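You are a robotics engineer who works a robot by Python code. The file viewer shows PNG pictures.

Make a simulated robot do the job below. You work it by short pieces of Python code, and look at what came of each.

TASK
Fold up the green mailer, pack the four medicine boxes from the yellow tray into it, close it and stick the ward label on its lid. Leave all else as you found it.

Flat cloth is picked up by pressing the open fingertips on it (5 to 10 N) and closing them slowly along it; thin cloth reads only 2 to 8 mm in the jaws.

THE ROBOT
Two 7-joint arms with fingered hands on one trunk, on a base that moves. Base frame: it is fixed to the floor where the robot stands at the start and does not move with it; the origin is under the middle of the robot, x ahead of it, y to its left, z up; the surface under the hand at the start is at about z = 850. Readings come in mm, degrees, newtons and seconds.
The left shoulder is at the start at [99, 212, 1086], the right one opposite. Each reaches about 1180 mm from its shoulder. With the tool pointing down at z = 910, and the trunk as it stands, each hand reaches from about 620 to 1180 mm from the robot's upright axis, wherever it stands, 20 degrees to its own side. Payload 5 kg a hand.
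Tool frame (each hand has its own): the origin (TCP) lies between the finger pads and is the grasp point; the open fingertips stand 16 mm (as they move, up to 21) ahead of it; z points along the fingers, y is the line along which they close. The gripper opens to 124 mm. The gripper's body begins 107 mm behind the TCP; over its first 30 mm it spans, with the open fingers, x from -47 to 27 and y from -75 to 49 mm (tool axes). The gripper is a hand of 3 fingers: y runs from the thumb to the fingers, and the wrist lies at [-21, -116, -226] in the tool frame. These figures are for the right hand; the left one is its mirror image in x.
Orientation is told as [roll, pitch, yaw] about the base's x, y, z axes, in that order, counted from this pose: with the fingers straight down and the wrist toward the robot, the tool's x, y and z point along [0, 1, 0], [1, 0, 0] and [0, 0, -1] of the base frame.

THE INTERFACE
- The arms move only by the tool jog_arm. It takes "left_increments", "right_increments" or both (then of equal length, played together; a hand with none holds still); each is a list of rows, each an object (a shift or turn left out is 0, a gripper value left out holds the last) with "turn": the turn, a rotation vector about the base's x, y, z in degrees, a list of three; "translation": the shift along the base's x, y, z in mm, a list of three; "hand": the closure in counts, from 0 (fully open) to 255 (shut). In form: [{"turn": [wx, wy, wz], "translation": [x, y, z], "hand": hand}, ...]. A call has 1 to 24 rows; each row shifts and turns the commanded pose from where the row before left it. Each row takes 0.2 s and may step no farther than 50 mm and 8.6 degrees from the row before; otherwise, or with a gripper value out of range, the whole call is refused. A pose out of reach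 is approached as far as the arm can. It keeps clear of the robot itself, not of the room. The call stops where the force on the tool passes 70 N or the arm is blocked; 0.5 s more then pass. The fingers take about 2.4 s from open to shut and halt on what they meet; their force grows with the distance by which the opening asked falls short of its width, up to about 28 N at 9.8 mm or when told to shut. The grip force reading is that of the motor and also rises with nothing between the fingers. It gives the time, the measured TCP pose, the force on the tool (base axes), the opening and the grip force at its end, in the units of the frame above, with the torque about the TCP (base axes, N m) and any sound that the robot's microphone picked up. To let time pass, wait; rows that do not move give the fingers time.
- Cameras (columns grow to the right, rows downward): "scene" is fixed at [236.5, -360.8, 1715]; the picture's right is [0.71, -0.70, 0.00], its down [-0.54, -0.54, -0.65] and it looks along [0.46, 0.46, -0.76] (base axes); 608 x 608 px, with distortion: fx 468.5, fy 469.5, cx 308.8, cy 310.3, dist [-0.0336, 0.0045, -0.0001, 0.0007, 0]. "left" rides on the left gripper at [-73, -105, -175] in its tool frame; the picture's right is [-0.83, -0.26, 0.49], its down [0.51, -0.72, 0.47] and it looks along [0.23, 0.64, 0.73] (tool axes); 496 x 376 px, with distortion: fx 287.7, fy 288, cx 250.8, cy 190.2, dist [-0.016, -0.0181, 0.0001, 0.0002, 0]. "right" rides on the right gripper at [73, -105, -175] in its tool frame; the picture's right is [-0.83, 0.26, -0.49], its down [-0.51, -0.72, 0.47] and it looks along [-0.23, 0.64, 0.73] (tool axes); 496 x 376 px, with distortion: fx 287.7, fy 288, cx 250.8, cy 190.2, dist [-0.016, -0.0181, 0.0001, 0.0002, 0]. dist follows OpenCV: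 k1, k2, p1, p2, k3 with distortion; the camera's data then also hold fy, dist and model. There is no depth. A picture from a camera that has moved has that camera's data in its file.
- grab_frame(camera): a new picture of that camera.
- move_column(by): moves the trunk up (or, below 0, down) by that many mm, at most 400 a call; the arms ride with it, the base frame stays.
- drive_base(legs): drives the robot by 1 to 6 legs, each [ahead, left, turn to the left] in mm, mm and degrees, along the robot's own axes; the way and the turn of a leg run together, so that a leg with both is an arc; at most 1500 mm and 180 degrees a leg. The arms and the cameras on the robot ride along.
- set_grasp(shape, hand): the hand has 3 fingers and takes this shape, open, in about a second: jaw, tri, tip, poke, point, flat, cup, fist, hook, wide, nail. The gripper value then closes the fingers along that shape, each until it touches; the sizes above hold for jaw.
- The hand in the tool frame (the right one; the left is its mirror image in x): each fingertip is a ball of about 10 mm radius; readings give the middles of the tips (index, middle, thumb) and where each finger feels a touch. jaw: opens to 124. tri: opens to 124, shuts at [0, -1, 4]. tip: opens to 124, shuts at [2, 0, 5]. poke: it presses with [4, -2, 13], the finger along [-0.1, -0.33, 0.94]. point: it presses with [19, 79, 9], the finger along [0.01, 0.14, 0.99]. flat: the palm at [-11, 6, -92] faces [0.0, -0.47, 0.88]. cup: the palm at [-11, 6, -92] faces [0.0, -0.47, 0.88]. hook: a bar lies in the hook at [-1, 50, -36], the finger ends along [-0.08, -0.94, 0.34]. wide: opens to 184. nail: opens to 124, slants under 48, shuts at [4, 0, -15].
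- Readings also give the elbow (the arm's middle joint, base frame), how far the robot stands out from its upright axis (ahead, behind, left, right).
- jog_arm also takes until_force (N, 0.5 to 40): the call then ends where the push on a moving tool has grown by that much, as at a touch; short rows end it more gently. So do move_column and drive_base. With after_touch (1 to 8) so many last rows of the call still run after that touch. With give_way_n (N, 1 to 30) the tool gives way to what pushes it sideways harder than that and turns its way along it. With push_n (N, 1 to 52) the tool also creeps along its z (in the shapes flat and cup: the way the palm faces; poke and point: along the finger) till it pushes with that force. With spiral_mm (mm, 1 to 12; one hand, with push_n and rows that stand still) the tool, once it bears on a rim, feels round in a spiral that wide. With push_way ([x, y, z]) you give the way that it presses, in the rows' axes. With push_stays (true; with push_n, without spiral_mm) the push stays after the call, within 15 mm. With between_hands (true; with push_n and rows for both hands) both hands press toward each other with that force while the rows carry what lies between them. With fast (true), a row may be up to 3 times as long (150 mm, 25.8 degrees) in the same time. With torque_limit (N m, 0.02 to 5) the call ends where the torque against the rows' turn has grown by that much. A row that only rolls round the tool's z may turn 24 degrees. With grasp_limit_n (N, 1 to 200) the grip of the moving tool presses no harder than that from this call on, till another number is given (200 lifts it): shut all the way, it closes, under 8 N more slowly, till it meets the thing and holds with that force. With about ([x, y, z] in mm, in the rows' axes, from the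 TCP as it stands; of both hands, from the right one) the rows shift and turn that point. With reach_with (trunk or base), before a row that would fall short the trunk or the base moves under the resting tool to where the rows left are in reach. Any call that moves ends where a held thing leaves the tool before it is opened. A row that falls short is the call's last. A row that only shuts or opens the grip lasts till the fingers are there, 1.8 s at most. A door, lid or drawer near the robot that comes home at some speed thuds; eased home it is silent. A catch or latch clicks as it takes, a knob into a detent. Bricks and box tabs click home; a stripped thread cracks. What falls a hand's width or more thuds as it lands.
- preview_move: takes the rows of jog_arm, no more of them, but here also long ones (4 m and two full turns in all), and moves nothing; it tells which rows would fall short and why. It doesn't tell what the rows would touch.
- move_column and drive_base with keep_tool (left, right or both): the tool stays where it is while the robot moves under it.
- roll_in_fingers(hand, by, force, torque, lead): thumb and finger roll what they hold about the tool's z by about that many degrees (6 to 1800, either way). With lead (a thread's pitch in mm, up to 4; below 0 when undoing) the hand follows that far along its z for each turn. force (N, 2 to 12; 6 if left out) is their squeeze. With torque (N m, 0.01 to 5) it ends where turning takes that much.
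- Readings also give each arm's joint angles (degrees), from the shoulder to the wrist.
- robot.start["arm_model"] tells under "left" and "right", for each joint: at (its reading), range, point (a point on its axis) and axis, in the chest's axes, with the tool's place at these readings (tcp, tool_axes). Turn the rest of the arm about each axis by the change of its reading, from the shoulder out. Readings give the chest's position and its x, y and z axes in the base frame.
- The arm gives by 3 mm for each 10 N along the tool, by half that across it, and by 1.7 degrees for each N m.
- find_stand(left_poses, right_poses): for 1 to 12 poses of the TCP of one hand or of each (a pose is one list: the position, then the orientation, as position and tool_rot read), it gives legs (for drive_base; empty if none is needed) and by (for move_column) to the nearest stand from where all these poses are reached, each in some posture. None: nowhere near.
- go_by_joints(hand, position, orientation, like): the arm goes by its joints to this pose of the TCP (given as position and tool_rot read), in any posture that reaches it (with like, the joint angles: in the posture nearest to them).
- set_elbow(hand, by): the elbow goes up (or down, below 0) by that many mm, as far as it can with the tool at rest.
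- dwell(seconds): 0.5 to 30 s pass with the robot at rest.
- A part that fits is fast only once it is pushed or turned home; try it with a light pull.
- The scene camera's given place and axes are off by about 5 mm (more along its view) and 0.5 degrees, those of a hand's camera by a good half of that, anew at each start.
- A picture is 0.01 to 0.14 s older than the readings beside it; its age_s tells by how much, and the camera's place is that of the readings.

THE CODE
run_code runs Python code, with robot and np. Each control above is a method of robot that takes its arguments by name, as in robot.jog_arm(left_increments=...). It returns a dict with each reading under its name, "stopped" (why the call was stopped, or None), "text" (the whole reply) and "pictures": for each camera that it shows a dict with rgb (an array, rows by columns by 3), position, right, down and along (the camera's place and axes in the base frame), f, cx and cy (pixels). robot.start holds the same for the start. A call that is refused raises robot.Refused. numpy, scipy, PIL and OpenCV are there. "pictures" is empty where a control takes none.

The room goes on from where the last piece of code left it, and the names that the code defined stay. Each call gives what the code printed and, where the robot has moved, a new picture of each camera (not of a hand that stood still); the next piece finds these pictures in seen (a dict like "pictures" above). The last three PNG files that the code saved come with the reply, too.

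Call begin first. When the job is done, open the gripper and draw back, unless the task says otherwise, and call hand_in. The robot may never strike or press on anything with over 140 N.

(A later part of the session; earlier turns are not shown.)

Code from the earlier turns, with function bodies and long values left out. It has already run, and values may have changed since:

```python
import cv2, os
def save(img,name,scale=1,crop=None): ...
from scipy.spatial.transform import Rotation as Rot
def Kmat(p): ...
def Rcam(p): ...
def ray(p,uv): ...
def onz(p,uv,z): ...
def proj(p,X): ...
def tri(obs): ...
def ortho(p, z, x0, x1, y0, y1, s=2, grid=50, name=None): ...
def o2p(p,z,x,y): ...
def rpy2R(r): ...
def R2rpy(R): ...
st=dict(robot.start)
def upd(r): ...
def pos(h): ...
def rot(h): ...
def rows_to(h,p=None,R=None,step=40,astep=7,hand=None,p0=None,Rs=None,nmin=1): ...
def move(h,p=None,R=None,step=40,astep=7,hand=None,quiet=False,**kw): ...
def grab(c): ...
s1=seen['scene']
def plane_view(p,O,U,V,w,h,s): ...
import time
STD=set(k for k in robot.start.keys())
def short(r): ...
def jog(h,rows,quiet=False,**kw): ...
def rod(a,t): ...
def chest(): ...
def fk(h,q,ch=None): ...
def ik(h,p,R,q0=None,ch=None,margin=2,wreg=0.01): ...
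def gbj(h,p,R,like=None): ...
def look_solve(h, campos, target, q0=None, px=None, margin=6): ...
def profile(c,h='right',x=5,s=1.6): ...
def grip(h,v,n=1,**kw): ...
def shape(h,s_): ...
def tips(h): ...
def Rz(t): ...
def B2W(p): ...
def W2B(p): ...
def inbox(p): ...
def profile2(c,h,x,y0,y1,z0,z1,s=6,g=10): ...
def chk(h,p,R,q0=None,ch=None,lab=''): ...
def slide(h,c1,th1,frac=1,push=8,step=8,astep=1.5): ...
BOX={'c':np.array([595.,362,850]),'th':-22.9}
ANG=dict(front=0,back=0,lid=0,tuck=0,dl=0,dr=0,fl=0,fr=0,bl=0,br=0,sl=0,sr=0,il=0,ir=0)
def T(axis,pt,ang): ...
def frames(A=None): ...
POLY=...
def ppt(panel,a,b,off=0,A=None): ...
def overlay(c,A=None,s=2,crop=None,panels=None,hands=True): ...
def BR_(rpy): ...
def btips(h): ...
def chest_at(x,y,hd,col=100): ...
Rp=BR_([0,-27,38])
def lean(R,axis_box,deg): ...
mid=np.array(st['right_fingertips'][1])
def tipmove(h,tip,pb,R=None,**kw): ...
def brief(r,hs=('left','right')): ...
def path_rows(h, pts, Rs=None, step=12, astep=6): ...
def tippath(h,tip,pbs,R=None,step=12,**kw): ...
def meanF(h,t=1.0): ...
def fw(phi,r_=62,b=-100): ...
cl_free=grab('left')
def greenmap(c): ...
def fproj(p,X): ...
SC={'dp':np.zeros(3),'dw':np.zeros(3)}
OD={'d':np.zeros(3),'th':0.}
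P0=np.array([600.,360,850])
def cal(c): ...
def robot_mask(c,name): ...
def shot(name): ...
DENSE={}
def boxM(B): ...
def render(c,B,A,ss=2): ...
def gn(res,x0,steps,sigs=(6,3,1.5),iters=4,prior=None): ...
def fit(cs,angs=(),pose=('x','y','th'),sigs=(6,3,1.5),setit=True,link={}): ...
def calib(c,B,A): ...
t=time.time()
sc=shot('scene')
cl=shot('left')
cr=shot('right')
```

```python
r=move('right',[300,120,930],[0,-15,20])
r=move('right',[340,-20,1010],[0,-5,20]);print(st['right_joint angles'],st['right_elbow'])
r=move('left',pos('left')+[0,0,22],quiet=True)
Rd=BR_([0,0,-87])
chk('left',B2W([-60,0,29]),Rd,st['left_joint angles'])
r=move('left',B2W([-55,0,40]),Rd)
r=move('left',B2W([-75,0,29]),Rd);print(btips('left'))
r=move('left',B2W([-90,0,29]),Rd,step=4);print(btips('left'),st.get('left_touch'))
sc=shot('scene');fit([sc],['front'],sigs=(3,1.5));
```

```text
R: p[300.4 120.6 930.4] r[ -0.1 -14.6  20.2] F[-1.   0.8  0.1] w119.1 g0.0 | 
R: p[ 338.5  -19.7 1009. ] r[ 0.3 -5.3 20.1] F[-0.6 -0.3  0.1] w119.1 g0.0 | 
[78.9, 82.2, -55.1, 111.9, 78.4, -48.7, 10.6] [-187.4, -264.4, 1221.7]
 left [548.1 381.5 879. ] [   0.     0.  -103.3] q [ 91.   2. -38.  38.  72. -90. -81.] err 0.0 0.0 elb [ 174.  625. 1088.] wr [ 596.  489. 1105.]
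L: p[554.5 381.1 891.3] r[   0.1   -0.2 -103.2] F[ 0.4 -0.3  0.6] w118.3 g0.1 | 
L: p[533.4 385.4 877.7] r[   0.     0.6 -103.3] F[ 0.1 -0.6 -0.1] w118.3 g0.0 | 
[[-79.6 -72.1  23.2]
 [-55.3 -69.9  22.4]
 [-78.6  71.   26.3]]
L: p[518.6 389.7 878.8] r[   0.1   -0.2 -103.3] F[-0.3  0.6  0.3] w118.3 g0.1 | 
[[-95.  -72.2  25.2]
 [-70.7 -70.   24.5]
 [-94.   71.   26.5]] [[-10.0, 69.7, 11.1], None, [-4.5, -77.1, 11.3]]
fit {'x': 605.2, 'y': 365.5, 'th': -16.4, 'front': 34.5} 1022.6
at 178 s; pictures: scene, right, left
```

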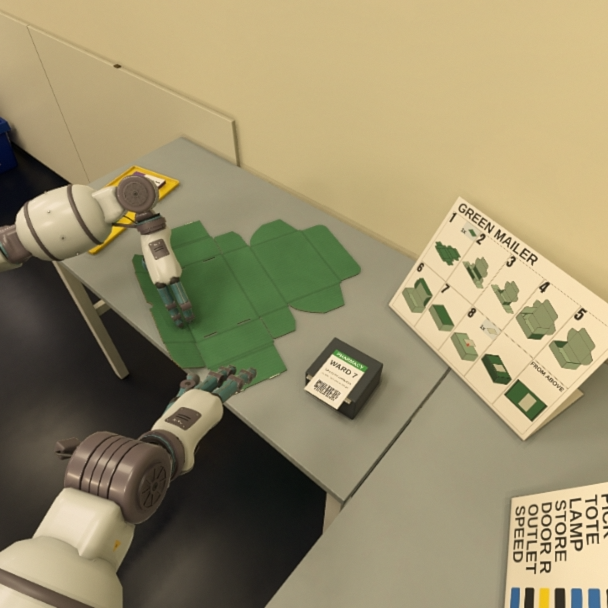

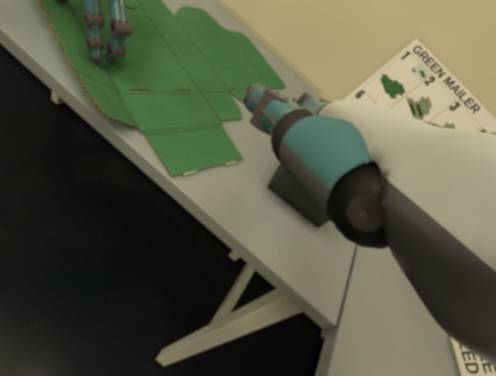

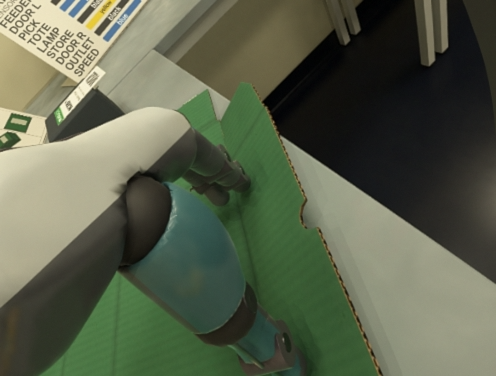

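```python
def slide(h,c1,th1,frac=1,step=7,astep=1.2,**kw):
    c0=BOX['c'].copy();th0=BOX['th'];c1=c0+(np.array(c1,float)-c0)*frac;dth=(th1-th0)*frac
    off=pos(h)-c0;off[2]=0
    n=int(max(np.ceil(np.linalg.norm(c1-c0)/step),np.ceil(abs(dth)/astep),1))
    pts=[c0+(c1-c0)*i/n+Rz(dth*i/n)@off for i in range(n+1)]
    rows=[{'translation':(pts[i+1]-pts[i]).tolist(),'turn':[0,0,dth/n]} for i in range(n)]
    r=jog(h,rows,**kw);BOX['c']=c1;BOX['th']=th0+dth;return r
r=slide('left',[472,376,850],5.1,0.5);print(BOX)
sc=shot('scene');fit([sc],['front']);print(btips('left'))
```

```text
L: p[450.4 379.  879.1] r[  0.3  -0.3 -93. ] F[-0.5 -0.6  0.9] w112.9 g0.2 |  >left_touch: [-, -, [-5.9, -78.1, 12.0]]
{'c': array([538.6, 370.7, 850. ]), 'th': np.float64(-5.639612187213064), 'rx': 0, 'ry': 0}
fit {'x': 548.4, 'y': 370.2, 'th': -6.4, 'front': 24.5} 1015.7
[[-102.3  -74.    25.6]
 [ -78.   -71.6   25. ]
 [-103.3   65.1   26.5]]
at 181 s; pictures: scene, left
```

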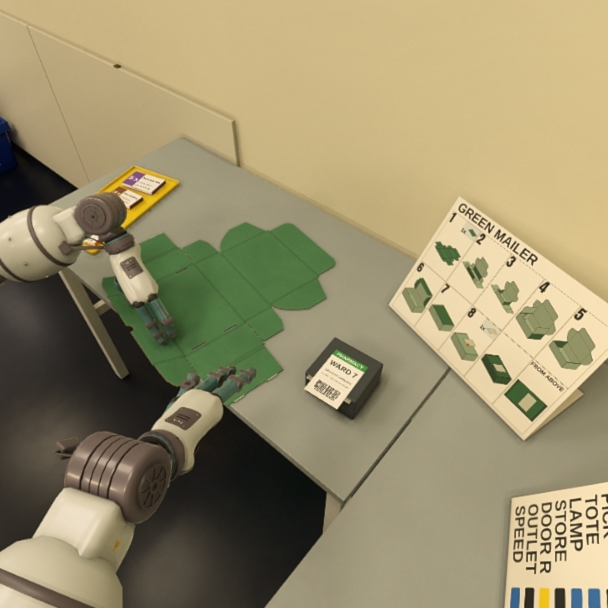

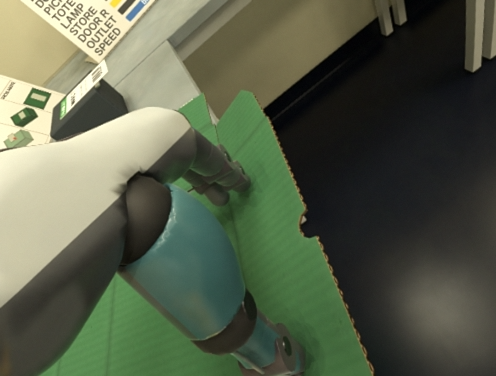

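```python
r=slide('left',[478,376,850],5.1,1.0)
sc=shot('scene');fit([sc],['front']);print(btips('left'))
cl=shot('left');fit([cl],['front'],setit=False)
save(np.hstack([overlay(sc,s=3,crop=(60,190,330,420))[:690],overlay(cl,s=1.84)[:690]]),'a.png')
```

```text
L: p[379.9 365.2 879.9] r[  0.   -0.1 -81.5] F[ 0.2 -0.8  1.3] w111.6 g0.2 |  >left_touch: [-, -, [-5.9, -74.0, 13.0]]
fit {'x': 481.4, 'y': 380.9, 'th': 7.4, 'front': 23.3} 1098.4
[[-109.5  -74.2   26.2]
 [ -85.1  -72.8   25.4]
 [-105.1   62.3   27.2]]
fit {'x': 482.1, 'y': 380.4, 'th': 7.2, 'front': 21.6} 526.4
at 187 s; pictures: scene, left, a.png
```

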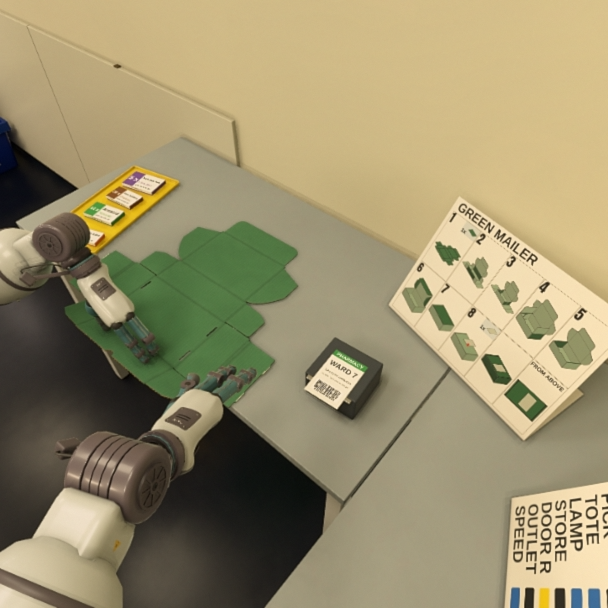

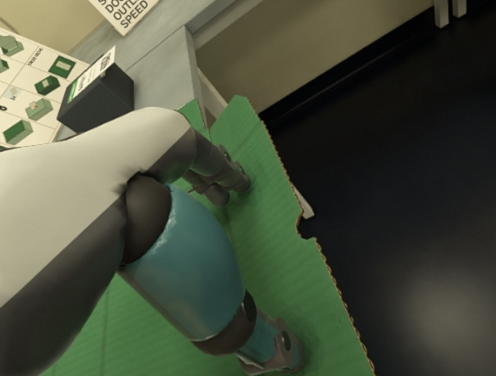

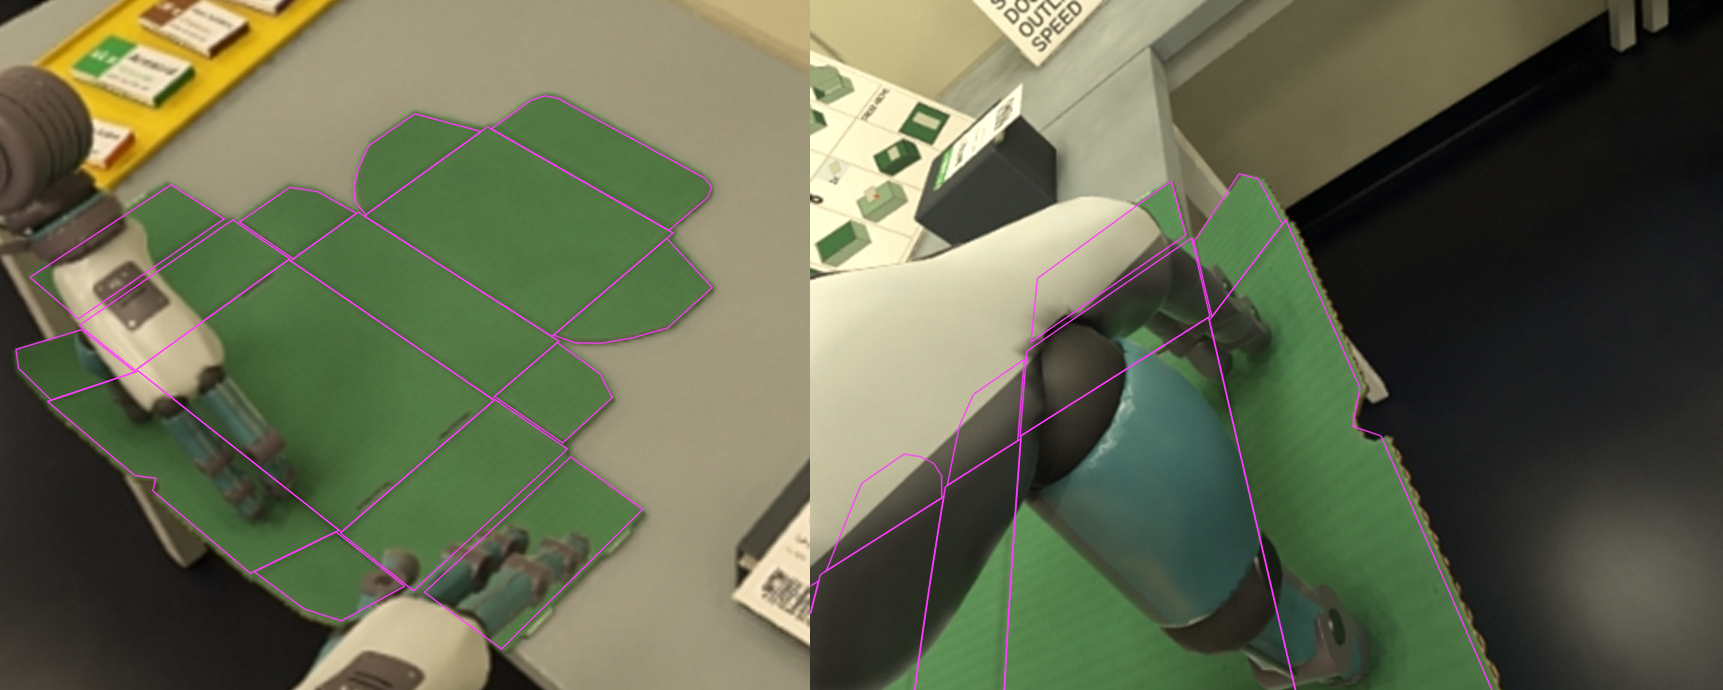

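```python
r=move('left',pos('left')+[20,0,90])
sc=shot('scene');fit([sc],['front']);
hk=np.array([-2,46,-15.])
def chest_at(x,y,hd,col=100):
    px=np.interp(col,[0,100,180],[84,64,50]);pz=np.interp(col,[0,100,180],[1097,1190,1267]);pit=np.interp(col,[0,100,180],[36.2,31.3,25.5])
    return np.array([x,y,0])+Rz(hd)@np.array([px,0,pz]),Rz(hd)@Rot.from_euler('y',pit,degrees=True).as_matrix()
Rhold=BR_([0,0,-87])@Rot.from_euler('y',15,degrees=True).as_matrix()
for stand in [(-130,420,5,180),(-170,450,5,100),(-150,480,0,140)]:
    ch=chest_at(*stand);print(stand);q=[100,30,-50,60,60,-60,20]
    for tp,pit in [((400,0,20),5),((280,0,200),5),((100,0,290),5),((-35,0,255),5),((-100,0,150),0)]:
        R_=BR_([0,pit,10]);q=chk('right',B2W(tp)-R_@hk,R_,q,ch=ch)
    chk('left',B2W([-20,0,17]),Rhold,ch=ch);chk('left',B2W([-120,0,17]),BR_([0,0,-87]),ch=ch)
```

```text
L: p[399.8 365.8 969. ] r[  0.2  -0.5 -81.1] F[-0.3  0.4 -0.3] w123.5 g0.0 | 
fit {'x': 481.1, 'y': 380.4, 'th': 7.3, 'front': 28.1} 1063.7
(-130, 420, 5, 180)
 right [832.2 419.4 859.1] [-0.   5.  17.3] q [ 91.  21. -63.  63.  49. -64.  25.] err 0.0 0.0 elb [ 389.  109. 1082.] wr [ 747.  370. 1094.]
 right [ 713.2  404.  1039.1] [-0.   5.  17.3] q [ 96.  33. -59.  93.  53. -85.  38.] err 0.0 0.0 elb [ 376.   18. 1135.] wr [ 628.  355. 1274.]
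 right [ 534.7  381.  1129.1] [-0.   5.  17.3] q [ 98.  42. -55. 121.  62. -99.  53.] err 0.0 0.0 elb [ 345.  -50. 1165.] wr [ 450.  332. 1364.]
 right [ 400.8  363.7 1094.1] [-0.   5.  17.3] q [  94.   48.  -54.  140.   64. -103.   66.] err 1.3 0.6 elb [ 311.  -90. 1153.] wr [ 319.  316. 1330.]
 right [337.4 355.8 985. ] [ 0.   0.  17.3] q [ 92.  51. -69. 140.  61. -94.  69.] err 31.2 14.8 elb [ 291. -108. 1139.] wr [ 323.  325. 1230.]
 left [461.2 377.8 867. ] [ 15.    0.  -79.7] q [ 85.  34. -78. 118.  54. -59.  -7.] err 0.0 0.0 elb [ 261.  903. 1052.] wr [ 403.  485. 1090.]
 left [362. 365. 867.] [  0.    0.  -79.7] q [ 80.  34. -75. 124.  64. -64.  -1.] err 0.0 0.0 elb [ 243.  904. 1026.] wr [ 362.  483. 1093.]
(-170, 450, 5, 100)
 right [832.2 419.4 859.1] [-0.   5.  17.3] q [101.  22. -60.  60.  52. -69.  20.] err 0.0 0.0 elb [ 375.  136. 1041.] wr [ 747.  370. 1094.]
 right [ 713.2  404.  1039.1] [-0.   5.  17.3] q [107.  33. -56.  88.  58. -88.  32.] err 0.0 0.0 elb [ 359.   51. 1096.] wr [ 628.  355. 1274.]
 right [ 534.7  381.  1129.1] [-0.   5.  17.3] q [ 110.   42.  -51.  115.   68. -103.   48.] err 0.0 0.0 elb [ 325.  -20. 1126.] wr [ 450.  332. 1364.]
 right [ 400.8  363.7 1094.1] [-0.   5.  17.3] q [ 105.   49.  -48.  135.   73. -105.   61.] err 0.0 0.0 elb [ 283.  -70. 1112.] wr [ 316.  315. 1329.]
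 right [337.4 355.8 985. ] [ 0.   0.  17.3] q [102.  56. -60. 140.  70. -95.  64.] err 23.6 11.5 elb [ 244. -107. 1099.] wr [ 304.  311. 1231.]
 left [461.2 377.8 867. ] [ 15.    0.  -79.7] q [ 95.  28. -72. 116.  60. -66.  -7.] err 0.0 0.0 elb [271. 896. 993.] wr [ 403.  485. 1090.]
 left [362. 365. 867.] [  0.    0.  -79.7] q [ 90.  28. -68. 122.  69. -71.   1.] err 0.0 0.0 elb [257. 894. 965.] wr [ 362.  483. 1093.]
(-150, 480, 0, 140)
 right [832.2 419.4 859.1] [-0.   5.  17.3] q [ 97.  18. -62.  58.  52. -65.  18.] err 0.0 0.0 elb [ 363.  151. 1065.] wr [ 747.  370. 1094.]
 right [ 713.2  404.  1039.1] [-0.   5.  17.3] q [102.  30. -58.  88.  57. -85.  31.] err 0.0 0.0 elb [ 342.   55. 1117.] wr [ 628.  355. 1274.]
 right [ 534.7  381.  1129.1] [-0.   5.  17.3] q [104.  41. -53. 116.  66. -99.  46.] err 0.0 0.0 elb [ 299.  -23. 1146.] wr [ 450.  332. 1364.]
 right [ 400.8  363.7 1094.1] [-0.   5.  17.3] q [  99.   49.  -51.  137.   69. -101.   58.] err 0.0 0.0 elb [ 247.  -76. 1131.] wr [ 316.  315. 1329.]
 right [337.4 355.8 985. ] [ 0.   0.  17.3] q [ 95.  56. -62. 140.  66. -90.  59.] err 24.3 11.7 elb [ 200. -111. 1117.] wr [ 306.  305. 1228.]
 left [461.2 377.8 867. ] [ 15.    0.  -79.7] q [ 90.  31. -75. 118.  54. -64.  -1.] err 0.0 0.0 elb [ 304.  911. 1023.] wr [ 403.  485. 1090.]
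 left [362. 365. 867.] [  0.    0.  -79.7] q [ 85.  31. -72. 123.  63. -68.   5.] err 0.0 0.0 elb [290. 909. 996.] wr [ 362.  483. 1093.]
at 190 s; pictures: scene, left
```

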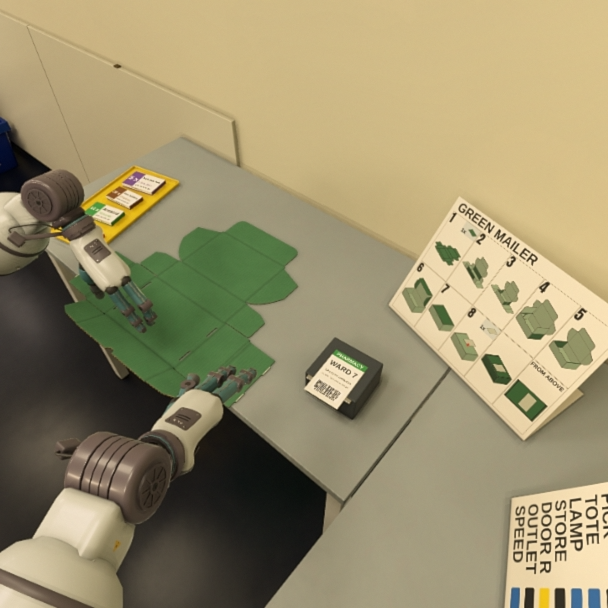

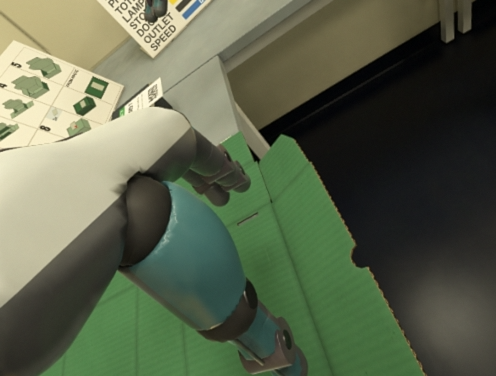

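```python
def both(pl=None,Rl=None,pr=None,Rr=None,step=40,astep=7,**kw):
    a=rows_to('left',pl,Rl,step,astep);b=rows_to('right',pr,Rr,step,astep);n=max(len(a),len(b))
    a=rows_to('left',pl,Rl,step,astep,nmin=n);b=rows_to('right',pr,Rr,step,astep,nmin=n)
    r=upd(robot.jog_arm(left_increments=a,right_increments=b,**kw));brief(r);return r
r=both(pos('left')+[0,60,90],rpy2R([0,0,-45]),pos('right')+[0,0,60],None)
r=upd(robot.move_column(by=-40))
r=upd(robot.drive_base(legs=[[125,12,5]]));print(r['robot x, y, heading']);brief(r)
shape('right','hook');upd(robot.dwell(seconds=1));print(st['right_fingertips'])
def reloc(angs=(),cams=('left',)):
    # fit in hand camera(s), then shift the scene camera's frame to agree
    sc=shot('scene');B0,_=fit([sc],angs)
    cs=[shot(n) for n in cams];B1,_=fit(cs,sigs=(3,1.5))
    dth=B1['th']-B0['th'];Rr=Rz(dth)
    true=Rz(-OD['th'])@(B0['c']-OD['d']-P0)+P0
    OD['th']+=dth;OD['d']=B1['c']-(Rz(OD['th'])@(true-P0)+P0);OD['d'][2]=0;print('OD',OD)
    return sc,cs
sc,cs=reloc(['front'])
save(overlay(cs[0]),'a.png')
```

```text
L: p[ 398.   425.7 1058.8] r[ -0.4  -0.2 -45.2] F[-0.2  0.7  0. ] w123.5 g0.1 | R: p[ 339.   -20.1 1069.2] r[ 0.1 -5.3 19.9] F[ 1.3  0.8 -0.1] w119.1 g0.0 | 
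[-214.4, 437.8, 4.9]
L: p[ 520.3  505.  1019.5] r[  0.    0.1 -40.1] F[0.2 0.2 1.1] w123.5 g0.1 | R: p[ 496.2   55.7 1030.1] r[ 0.1 -5.2 24.9] F[-0.1 -1.2 -0.1] w119.1 g0.1 | 
[[12.2, 42.1, -19.8], [-14.1, 45.6, -12.4], [62.2, 59.3, -51.1]]
fit {'x': 481.1, 'y': 379.7, 'th': 7.3, 'front': 28.2} 1031.8
fit {'x': 477.7, 'y': 376.0, 'th': 7.5} 249.2
OD {'d': array([-1.3,  2.6,  0. ]), 'th': np.float64(0.15759188470174834)}
at 197 s; pictures: scene, right, left, a.png
```

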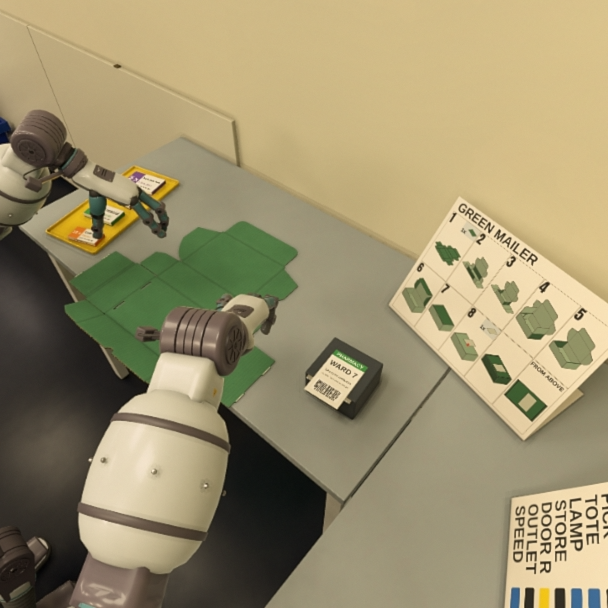

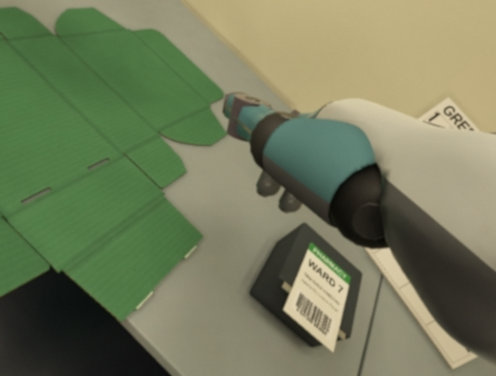

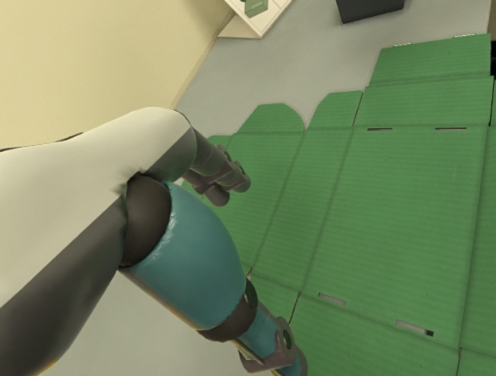

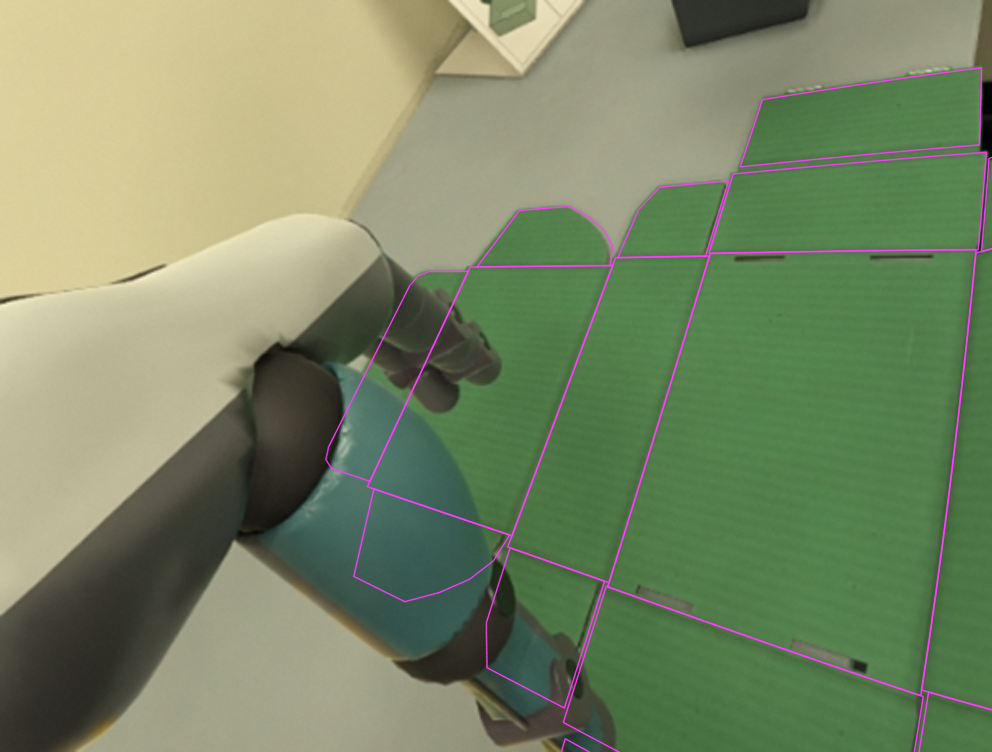

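```python
hk=np.array(st['right_fingertips'][0])
Rk=BR_([0,8,5])
r=tipmove('right',hk,(300,-60,160),Rk)
r=tipmove('right',hk,(410,10,60),Rk)
r=tipmove('right',hk,(410,10,26),Rk,step=6,until_force=3);print(btips('right'))
Rd=BR_([0,0,-86])
r=move('left',B2W([-112,0,90]),Rd)
r=move('left',B2W([-118,0,38]),Rd,step=15);print(btips('left'))
for z in (28,18,8):
    r=move('left',B2W([-120,0,z]),Rd,step=3,quiet=True);print(z,meanF('left'),btips('left')[[0,2]].ravel())
cr=shot('right');sc=shot('scene')
fit([cr,sc],['front','back'],pose=('x','y','th','ry','z'),setit=False);
```

```text
R: p[744.1 335.8 994.1] r[ 0.3  8.  12.6] F[ 0.9 -0.2  0.3] w39.6 g0.1 | 
R: p[839.6 416.9 898.1] r[-0.1  8.  12.4] F[ 0.6 -0.5  0.3] w39.6 g0.0 | 
R: p[841.2 417.9 863. ] r[-0.1  7.8 12.4] F[0.  0.4 0.2] w39.6 g0.0 | 
[[409.   10.1  26.9]
 [413.8 -15.9  19.1]
 [426.   61.7  55.5]]
L: p[366.  361.7 940.7] r[ -0.1   0.  -78.6] F[-0.2 -0.1  0. ] w123.5 g0.1 | 
L: p[362.1 360.8 889.2] r[ -0.1   0.  -78.6] F[ 0.4 -0.3  1.2] w123.5 g0.0 |  >left_touch: [-, -, [-3.8, -72.6, 10.9]]
[[-119.9  -71.8   35.4]
 [ -95.6  -69.2   34.6]
 [-122.    72.    37. ]]
28 [0.7 0.1 1.6] [-124.1  -70.9   24.7 -125.1   71.3   25.2]
18 [-0.  -0.4  2.1] [-125.4  -62.2   11.7 -126.5   71.2   16. ]
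8 [-0.8  1.6  6.1] [-122.3  -69.8    7.5 -123.9   72.3    7.5]
fit {'x': 469.4, 'y': 375.2, 'th': 5.4, 'ry': 12.1, 'z': 863.3, 'front': -42.6, 'back': 36.6} 3134.2
at 215 s; pictures: scene, right, left
```

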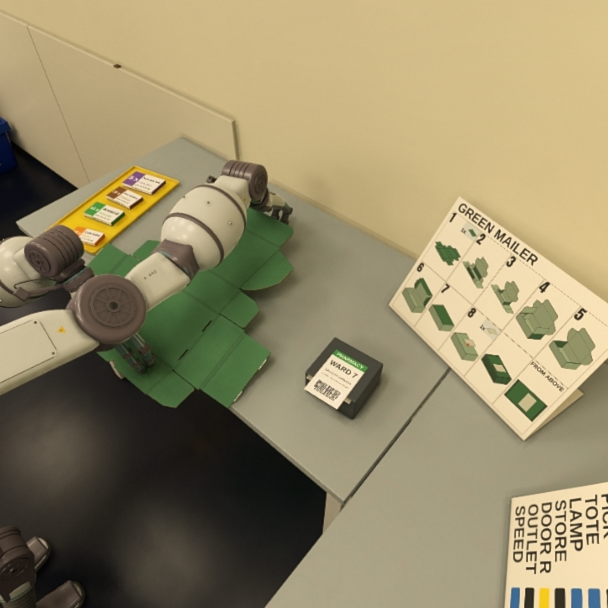

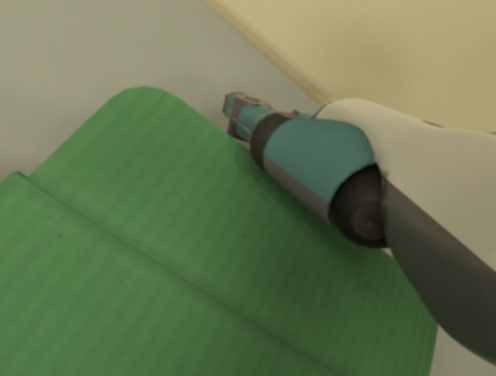

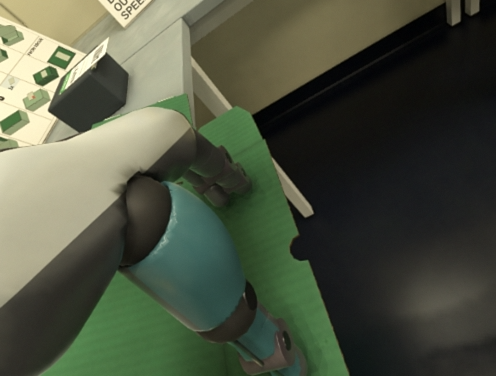

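```python
print(st.get('right_touch'),st['right_ft_force'],'right_touch' in r)
def onb(c,uv,axis,val):
    o=W2B(c['position']);d=ray(c,uv)@Rz(BOX['th']);return o+d*(val-o[axis])/d[axis]
print(onb(sc,(293,266),1,-183.5),onb(sc,(270,356),1,-286),onb(sc,(231,407),1,-286))
r=move('left',B2W([-120,0,14]),Rd,step=3,quiet=True);print(meanF('left'),st['right_mean force'])
cr=shot('right');sc=shot('scene')
old=dict(BOX),dict(ANG)
BOX['ry']=-10;BOX['c']=BOX['c']+[0,0,9];ANG['front']=10;ANG['back']=-5
B,A=fit([cr,sc],['front','back'],pose=('x','y','th','ry','z'),setit=False,sigs=(3,1.5))
BOX.clear();BOX.update(old[0]);ANG.update(old[1])
print(W2B((boxM(B)@frames(A)['tuck']@[381,0,1.5,1])[:3]))
save(sc['rgb'],'a.png',4,(90,170,330,420))
```

```text
[None, [-21.2, 141.5, -20.7], None] [-0.1, 0.1, -0.8] False
[ 267.2 -183.5   80.7] [  63.3 -286.    27.9] [ -64.8 -286.   -14.4]
[0.3 0.5 3.7] [-0.04, 0.05, 0.22]
fit {'x': 475.2, 'y': 378.3, 'th': 7.1, 'ry': -5.1, 'z': 864.0, 'front': -15.8, 'back': 8.6} 1675.4
[369.8   0.1  93.9]
at 216 s; pictures: scene, left, a.png
```

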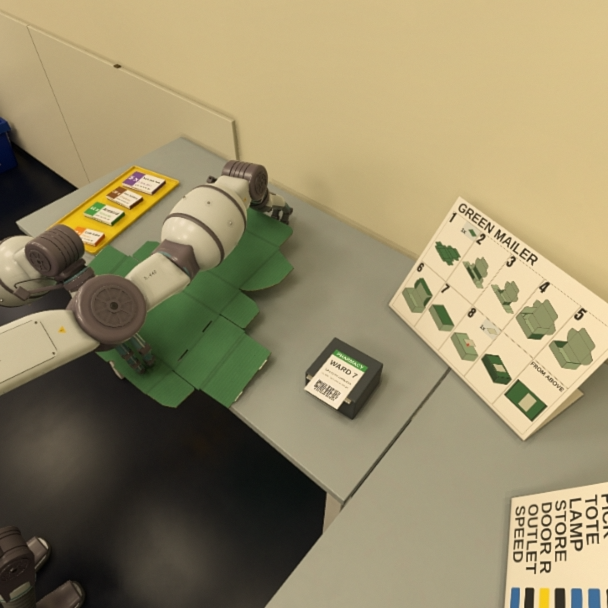

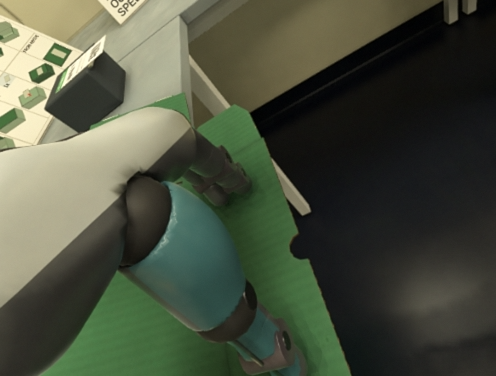

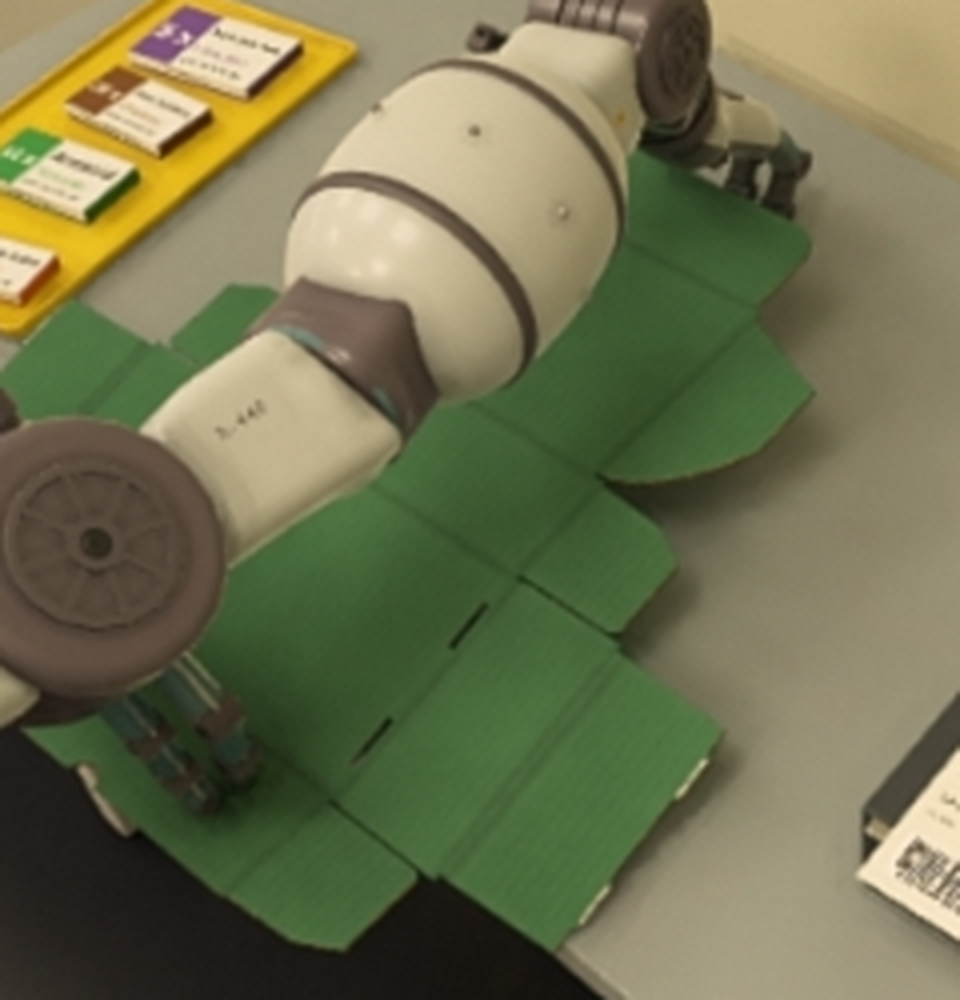

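```python
_upd=upd
def upd(r):
    for k in ('left_touch','right_touch'): st[k]=r.get(k)
    return _upd(r)
r=move('left',B2W([-120,0,19]),Rd,step=3,quiet=True);print(meanF('left'),st['right_touch'])
sc=shot('scene');print(onb(sc,(293,269),1,-183.5))
c_a=sc
r=tipmove('right',hk,(385,10,25),Rk,step=4,until_force=3);print(btips('right'))
sc=shot('scene');c_b=sc
save(np.hstack([cv2.resize(x['rgb'][180:310,200:330],None,fx=5,fy=5,interpolation=cv2.INTER_CUBIC) for x in (c_a,c_b)]),'a.png')
```

```text
[-0.1 -0.7  2.6] None
[ 266.7 -183.5   71. ]
R: p[816.3 417.2 859.4] r[ 0.   8.4 12.6] F[-0.1  0.5 -0.1] w39.6 g0.0 | 
[[384.4  12.7  22.8]
 [389.1 -13.2  15. ]
 [401.4  64.5  51.3]]
at 220 s; pictures: scene, right, left, a.png
```

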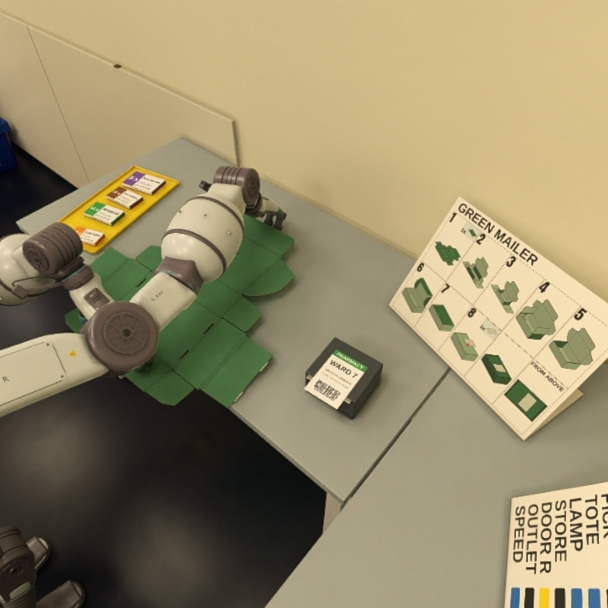

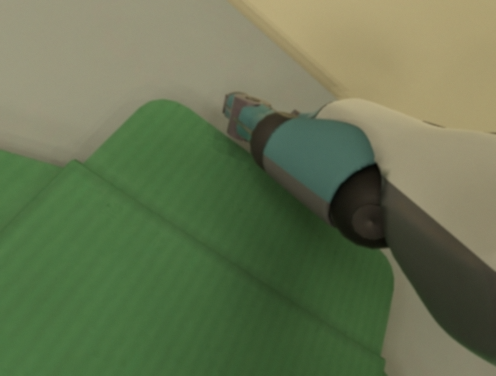

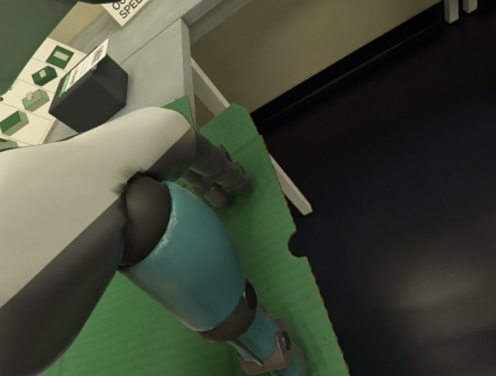

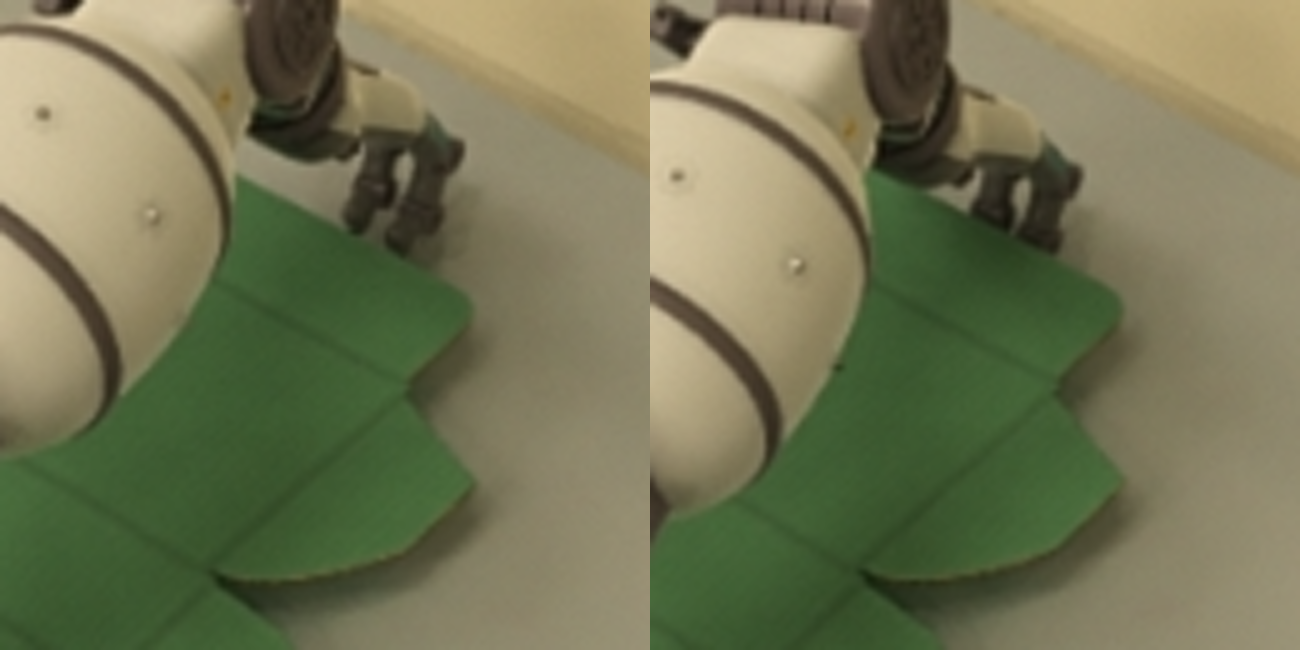

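```python
print(onb(sc,(294.5,276),1,-183.5))
r=tipmove('right',hk,(362,10,27),Rk,step=4,until_force=3);print(btips('right'))
r=move('left',B2W([-118,0,45]),Rd,step=4,quiet=True)
r=move('left',B2W([-100,20,90]),Rd,step=15,quiet=True)
print(meanF('right'),st['right_touch'])
cr=shot('right');sc=shot('scene');cl=shot('left');ANG['back']=8
fit([sc,cl],['front','back'],sigs=(3,1.5));
save(np.hstack([overlay(sc,s=3,crop=(60,190,330,420))[:690],overlay(cr,s=1.84)[:690]]),'a.png')
```

```text
[ 271.3 -183.5   43.4]
R: p[796.9 410.4 865.2] r[ 0.1  7.6 12.6] F[ 1.1  0.  -0.6] w39.6 g0.1 |  >right_touch: [[14.7, 54.3, -37.1], -, -]
[[364.1   8.5  29.3]
 [368.9 -17.5  21.4]
 [380.7  60.1  58.1]]
[ 0.2 -0.3 -0.3] None
fit {'x': 469.6, 'y': 377.8, 'th': 7.7, 'front': 14.2, 'back': 10.1} 1269.6
at 226 s; pictures: scene, right, left, a.png
```

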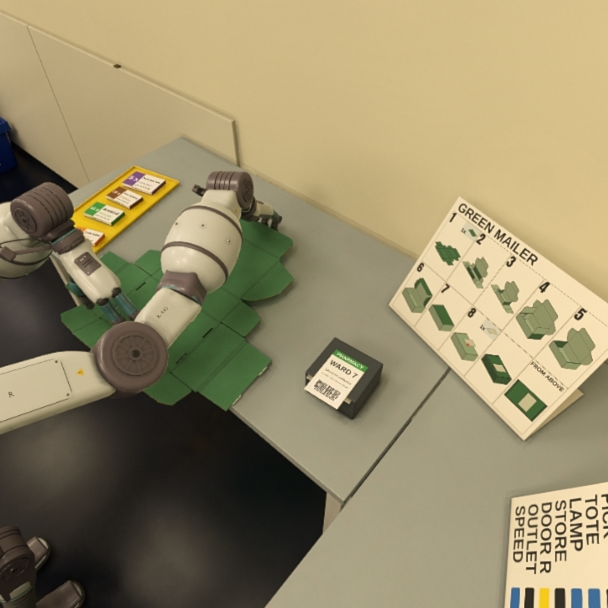

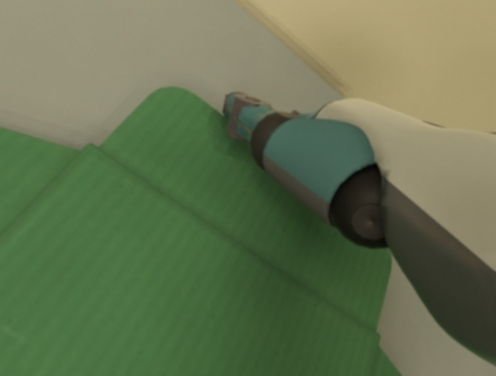

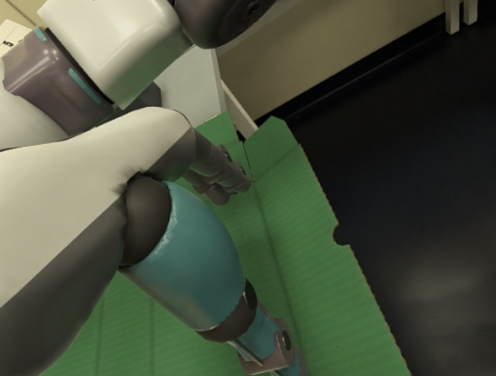

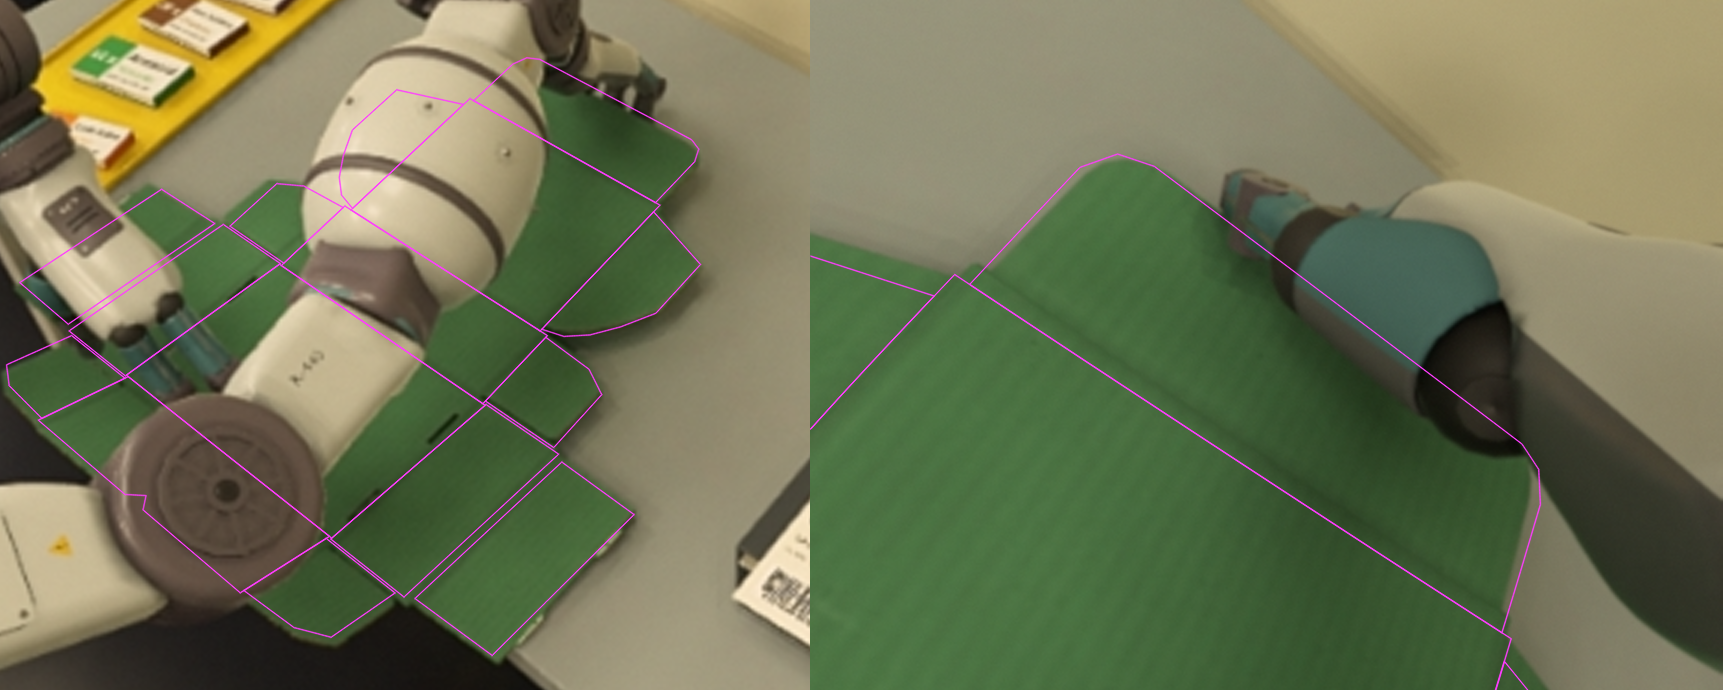

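```python
Rhold=BR_([0,0,-87])@Rot.from_euler('y',15,degrees=True).as_matrix()
r=move('left',B2W([-5,15,60]),Rhold,step=25)
r=move('left',B2W([-5,15,5]),step=4,until_force=5)
r=jog('left',[{}]*8,push_n=14,push_way=[0,0,-1],push_stays=True);print(btips('left'))
cr=shot('right');sc=shot('scene');cl=shot('left');ANG['back']=8
fit([sc,cl],['front','back'],sigs=(3,1.5));print(btips('right'),st['right_touch'])
save(np.hstack([overlay(sc,s=3,crop=(60,190,330,420))[:690],overlay(cr,s=1.84)[:690]]),'a.png')
```

```text
L: p[461.3 391.5 911.3] r[ 15.   -0.4 -79.1] F[ 0.7 -0.6 -0.8] w123.7 g0.1 | 
L: p[462.7 390.9 865.2] r[ 15.1  -0.8 -79.1] F[ 0.4 -0.1  1.7] w118.5 g0.1 |  STOP:stopped in row 14 (left hand): the force on the tool changed by as much as was asked; the commanded pose now l >left_touch: [[-10.6, 70.0, 12.1], -, [-3.3, -72.9, 12.0]]
L: p[462.9 391.5 865. ] r[ 15.   -0.5 -79.1] F[-0.4  2.6 15.7] w116.1 g0.1 |  >left_mean force: [-0.28, 1.98, 12.42] >left_still pressing with: 14 >left_touch: [[-11.6, 75.4, 10.0], -, [-4.1, -79.6, 11.8]]
[[ -9.  -57.9  10.8]
 [ 14.8 -57.2  14.2]
 [ -8.5  86.   12.5]]
fit {'x': 469.0, 'y': 377.3, 'th': 7.9, 'front': 19.1, 'back': 7.1} 1411.8
[[371.5   5.   28.5]
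 [376.2 -21.   20.7]
 [388.6  56.5  57.3]] [[14.0, 52.7, -33.0], None, None]
at 233 s; pictures: scene, left, a.png
```

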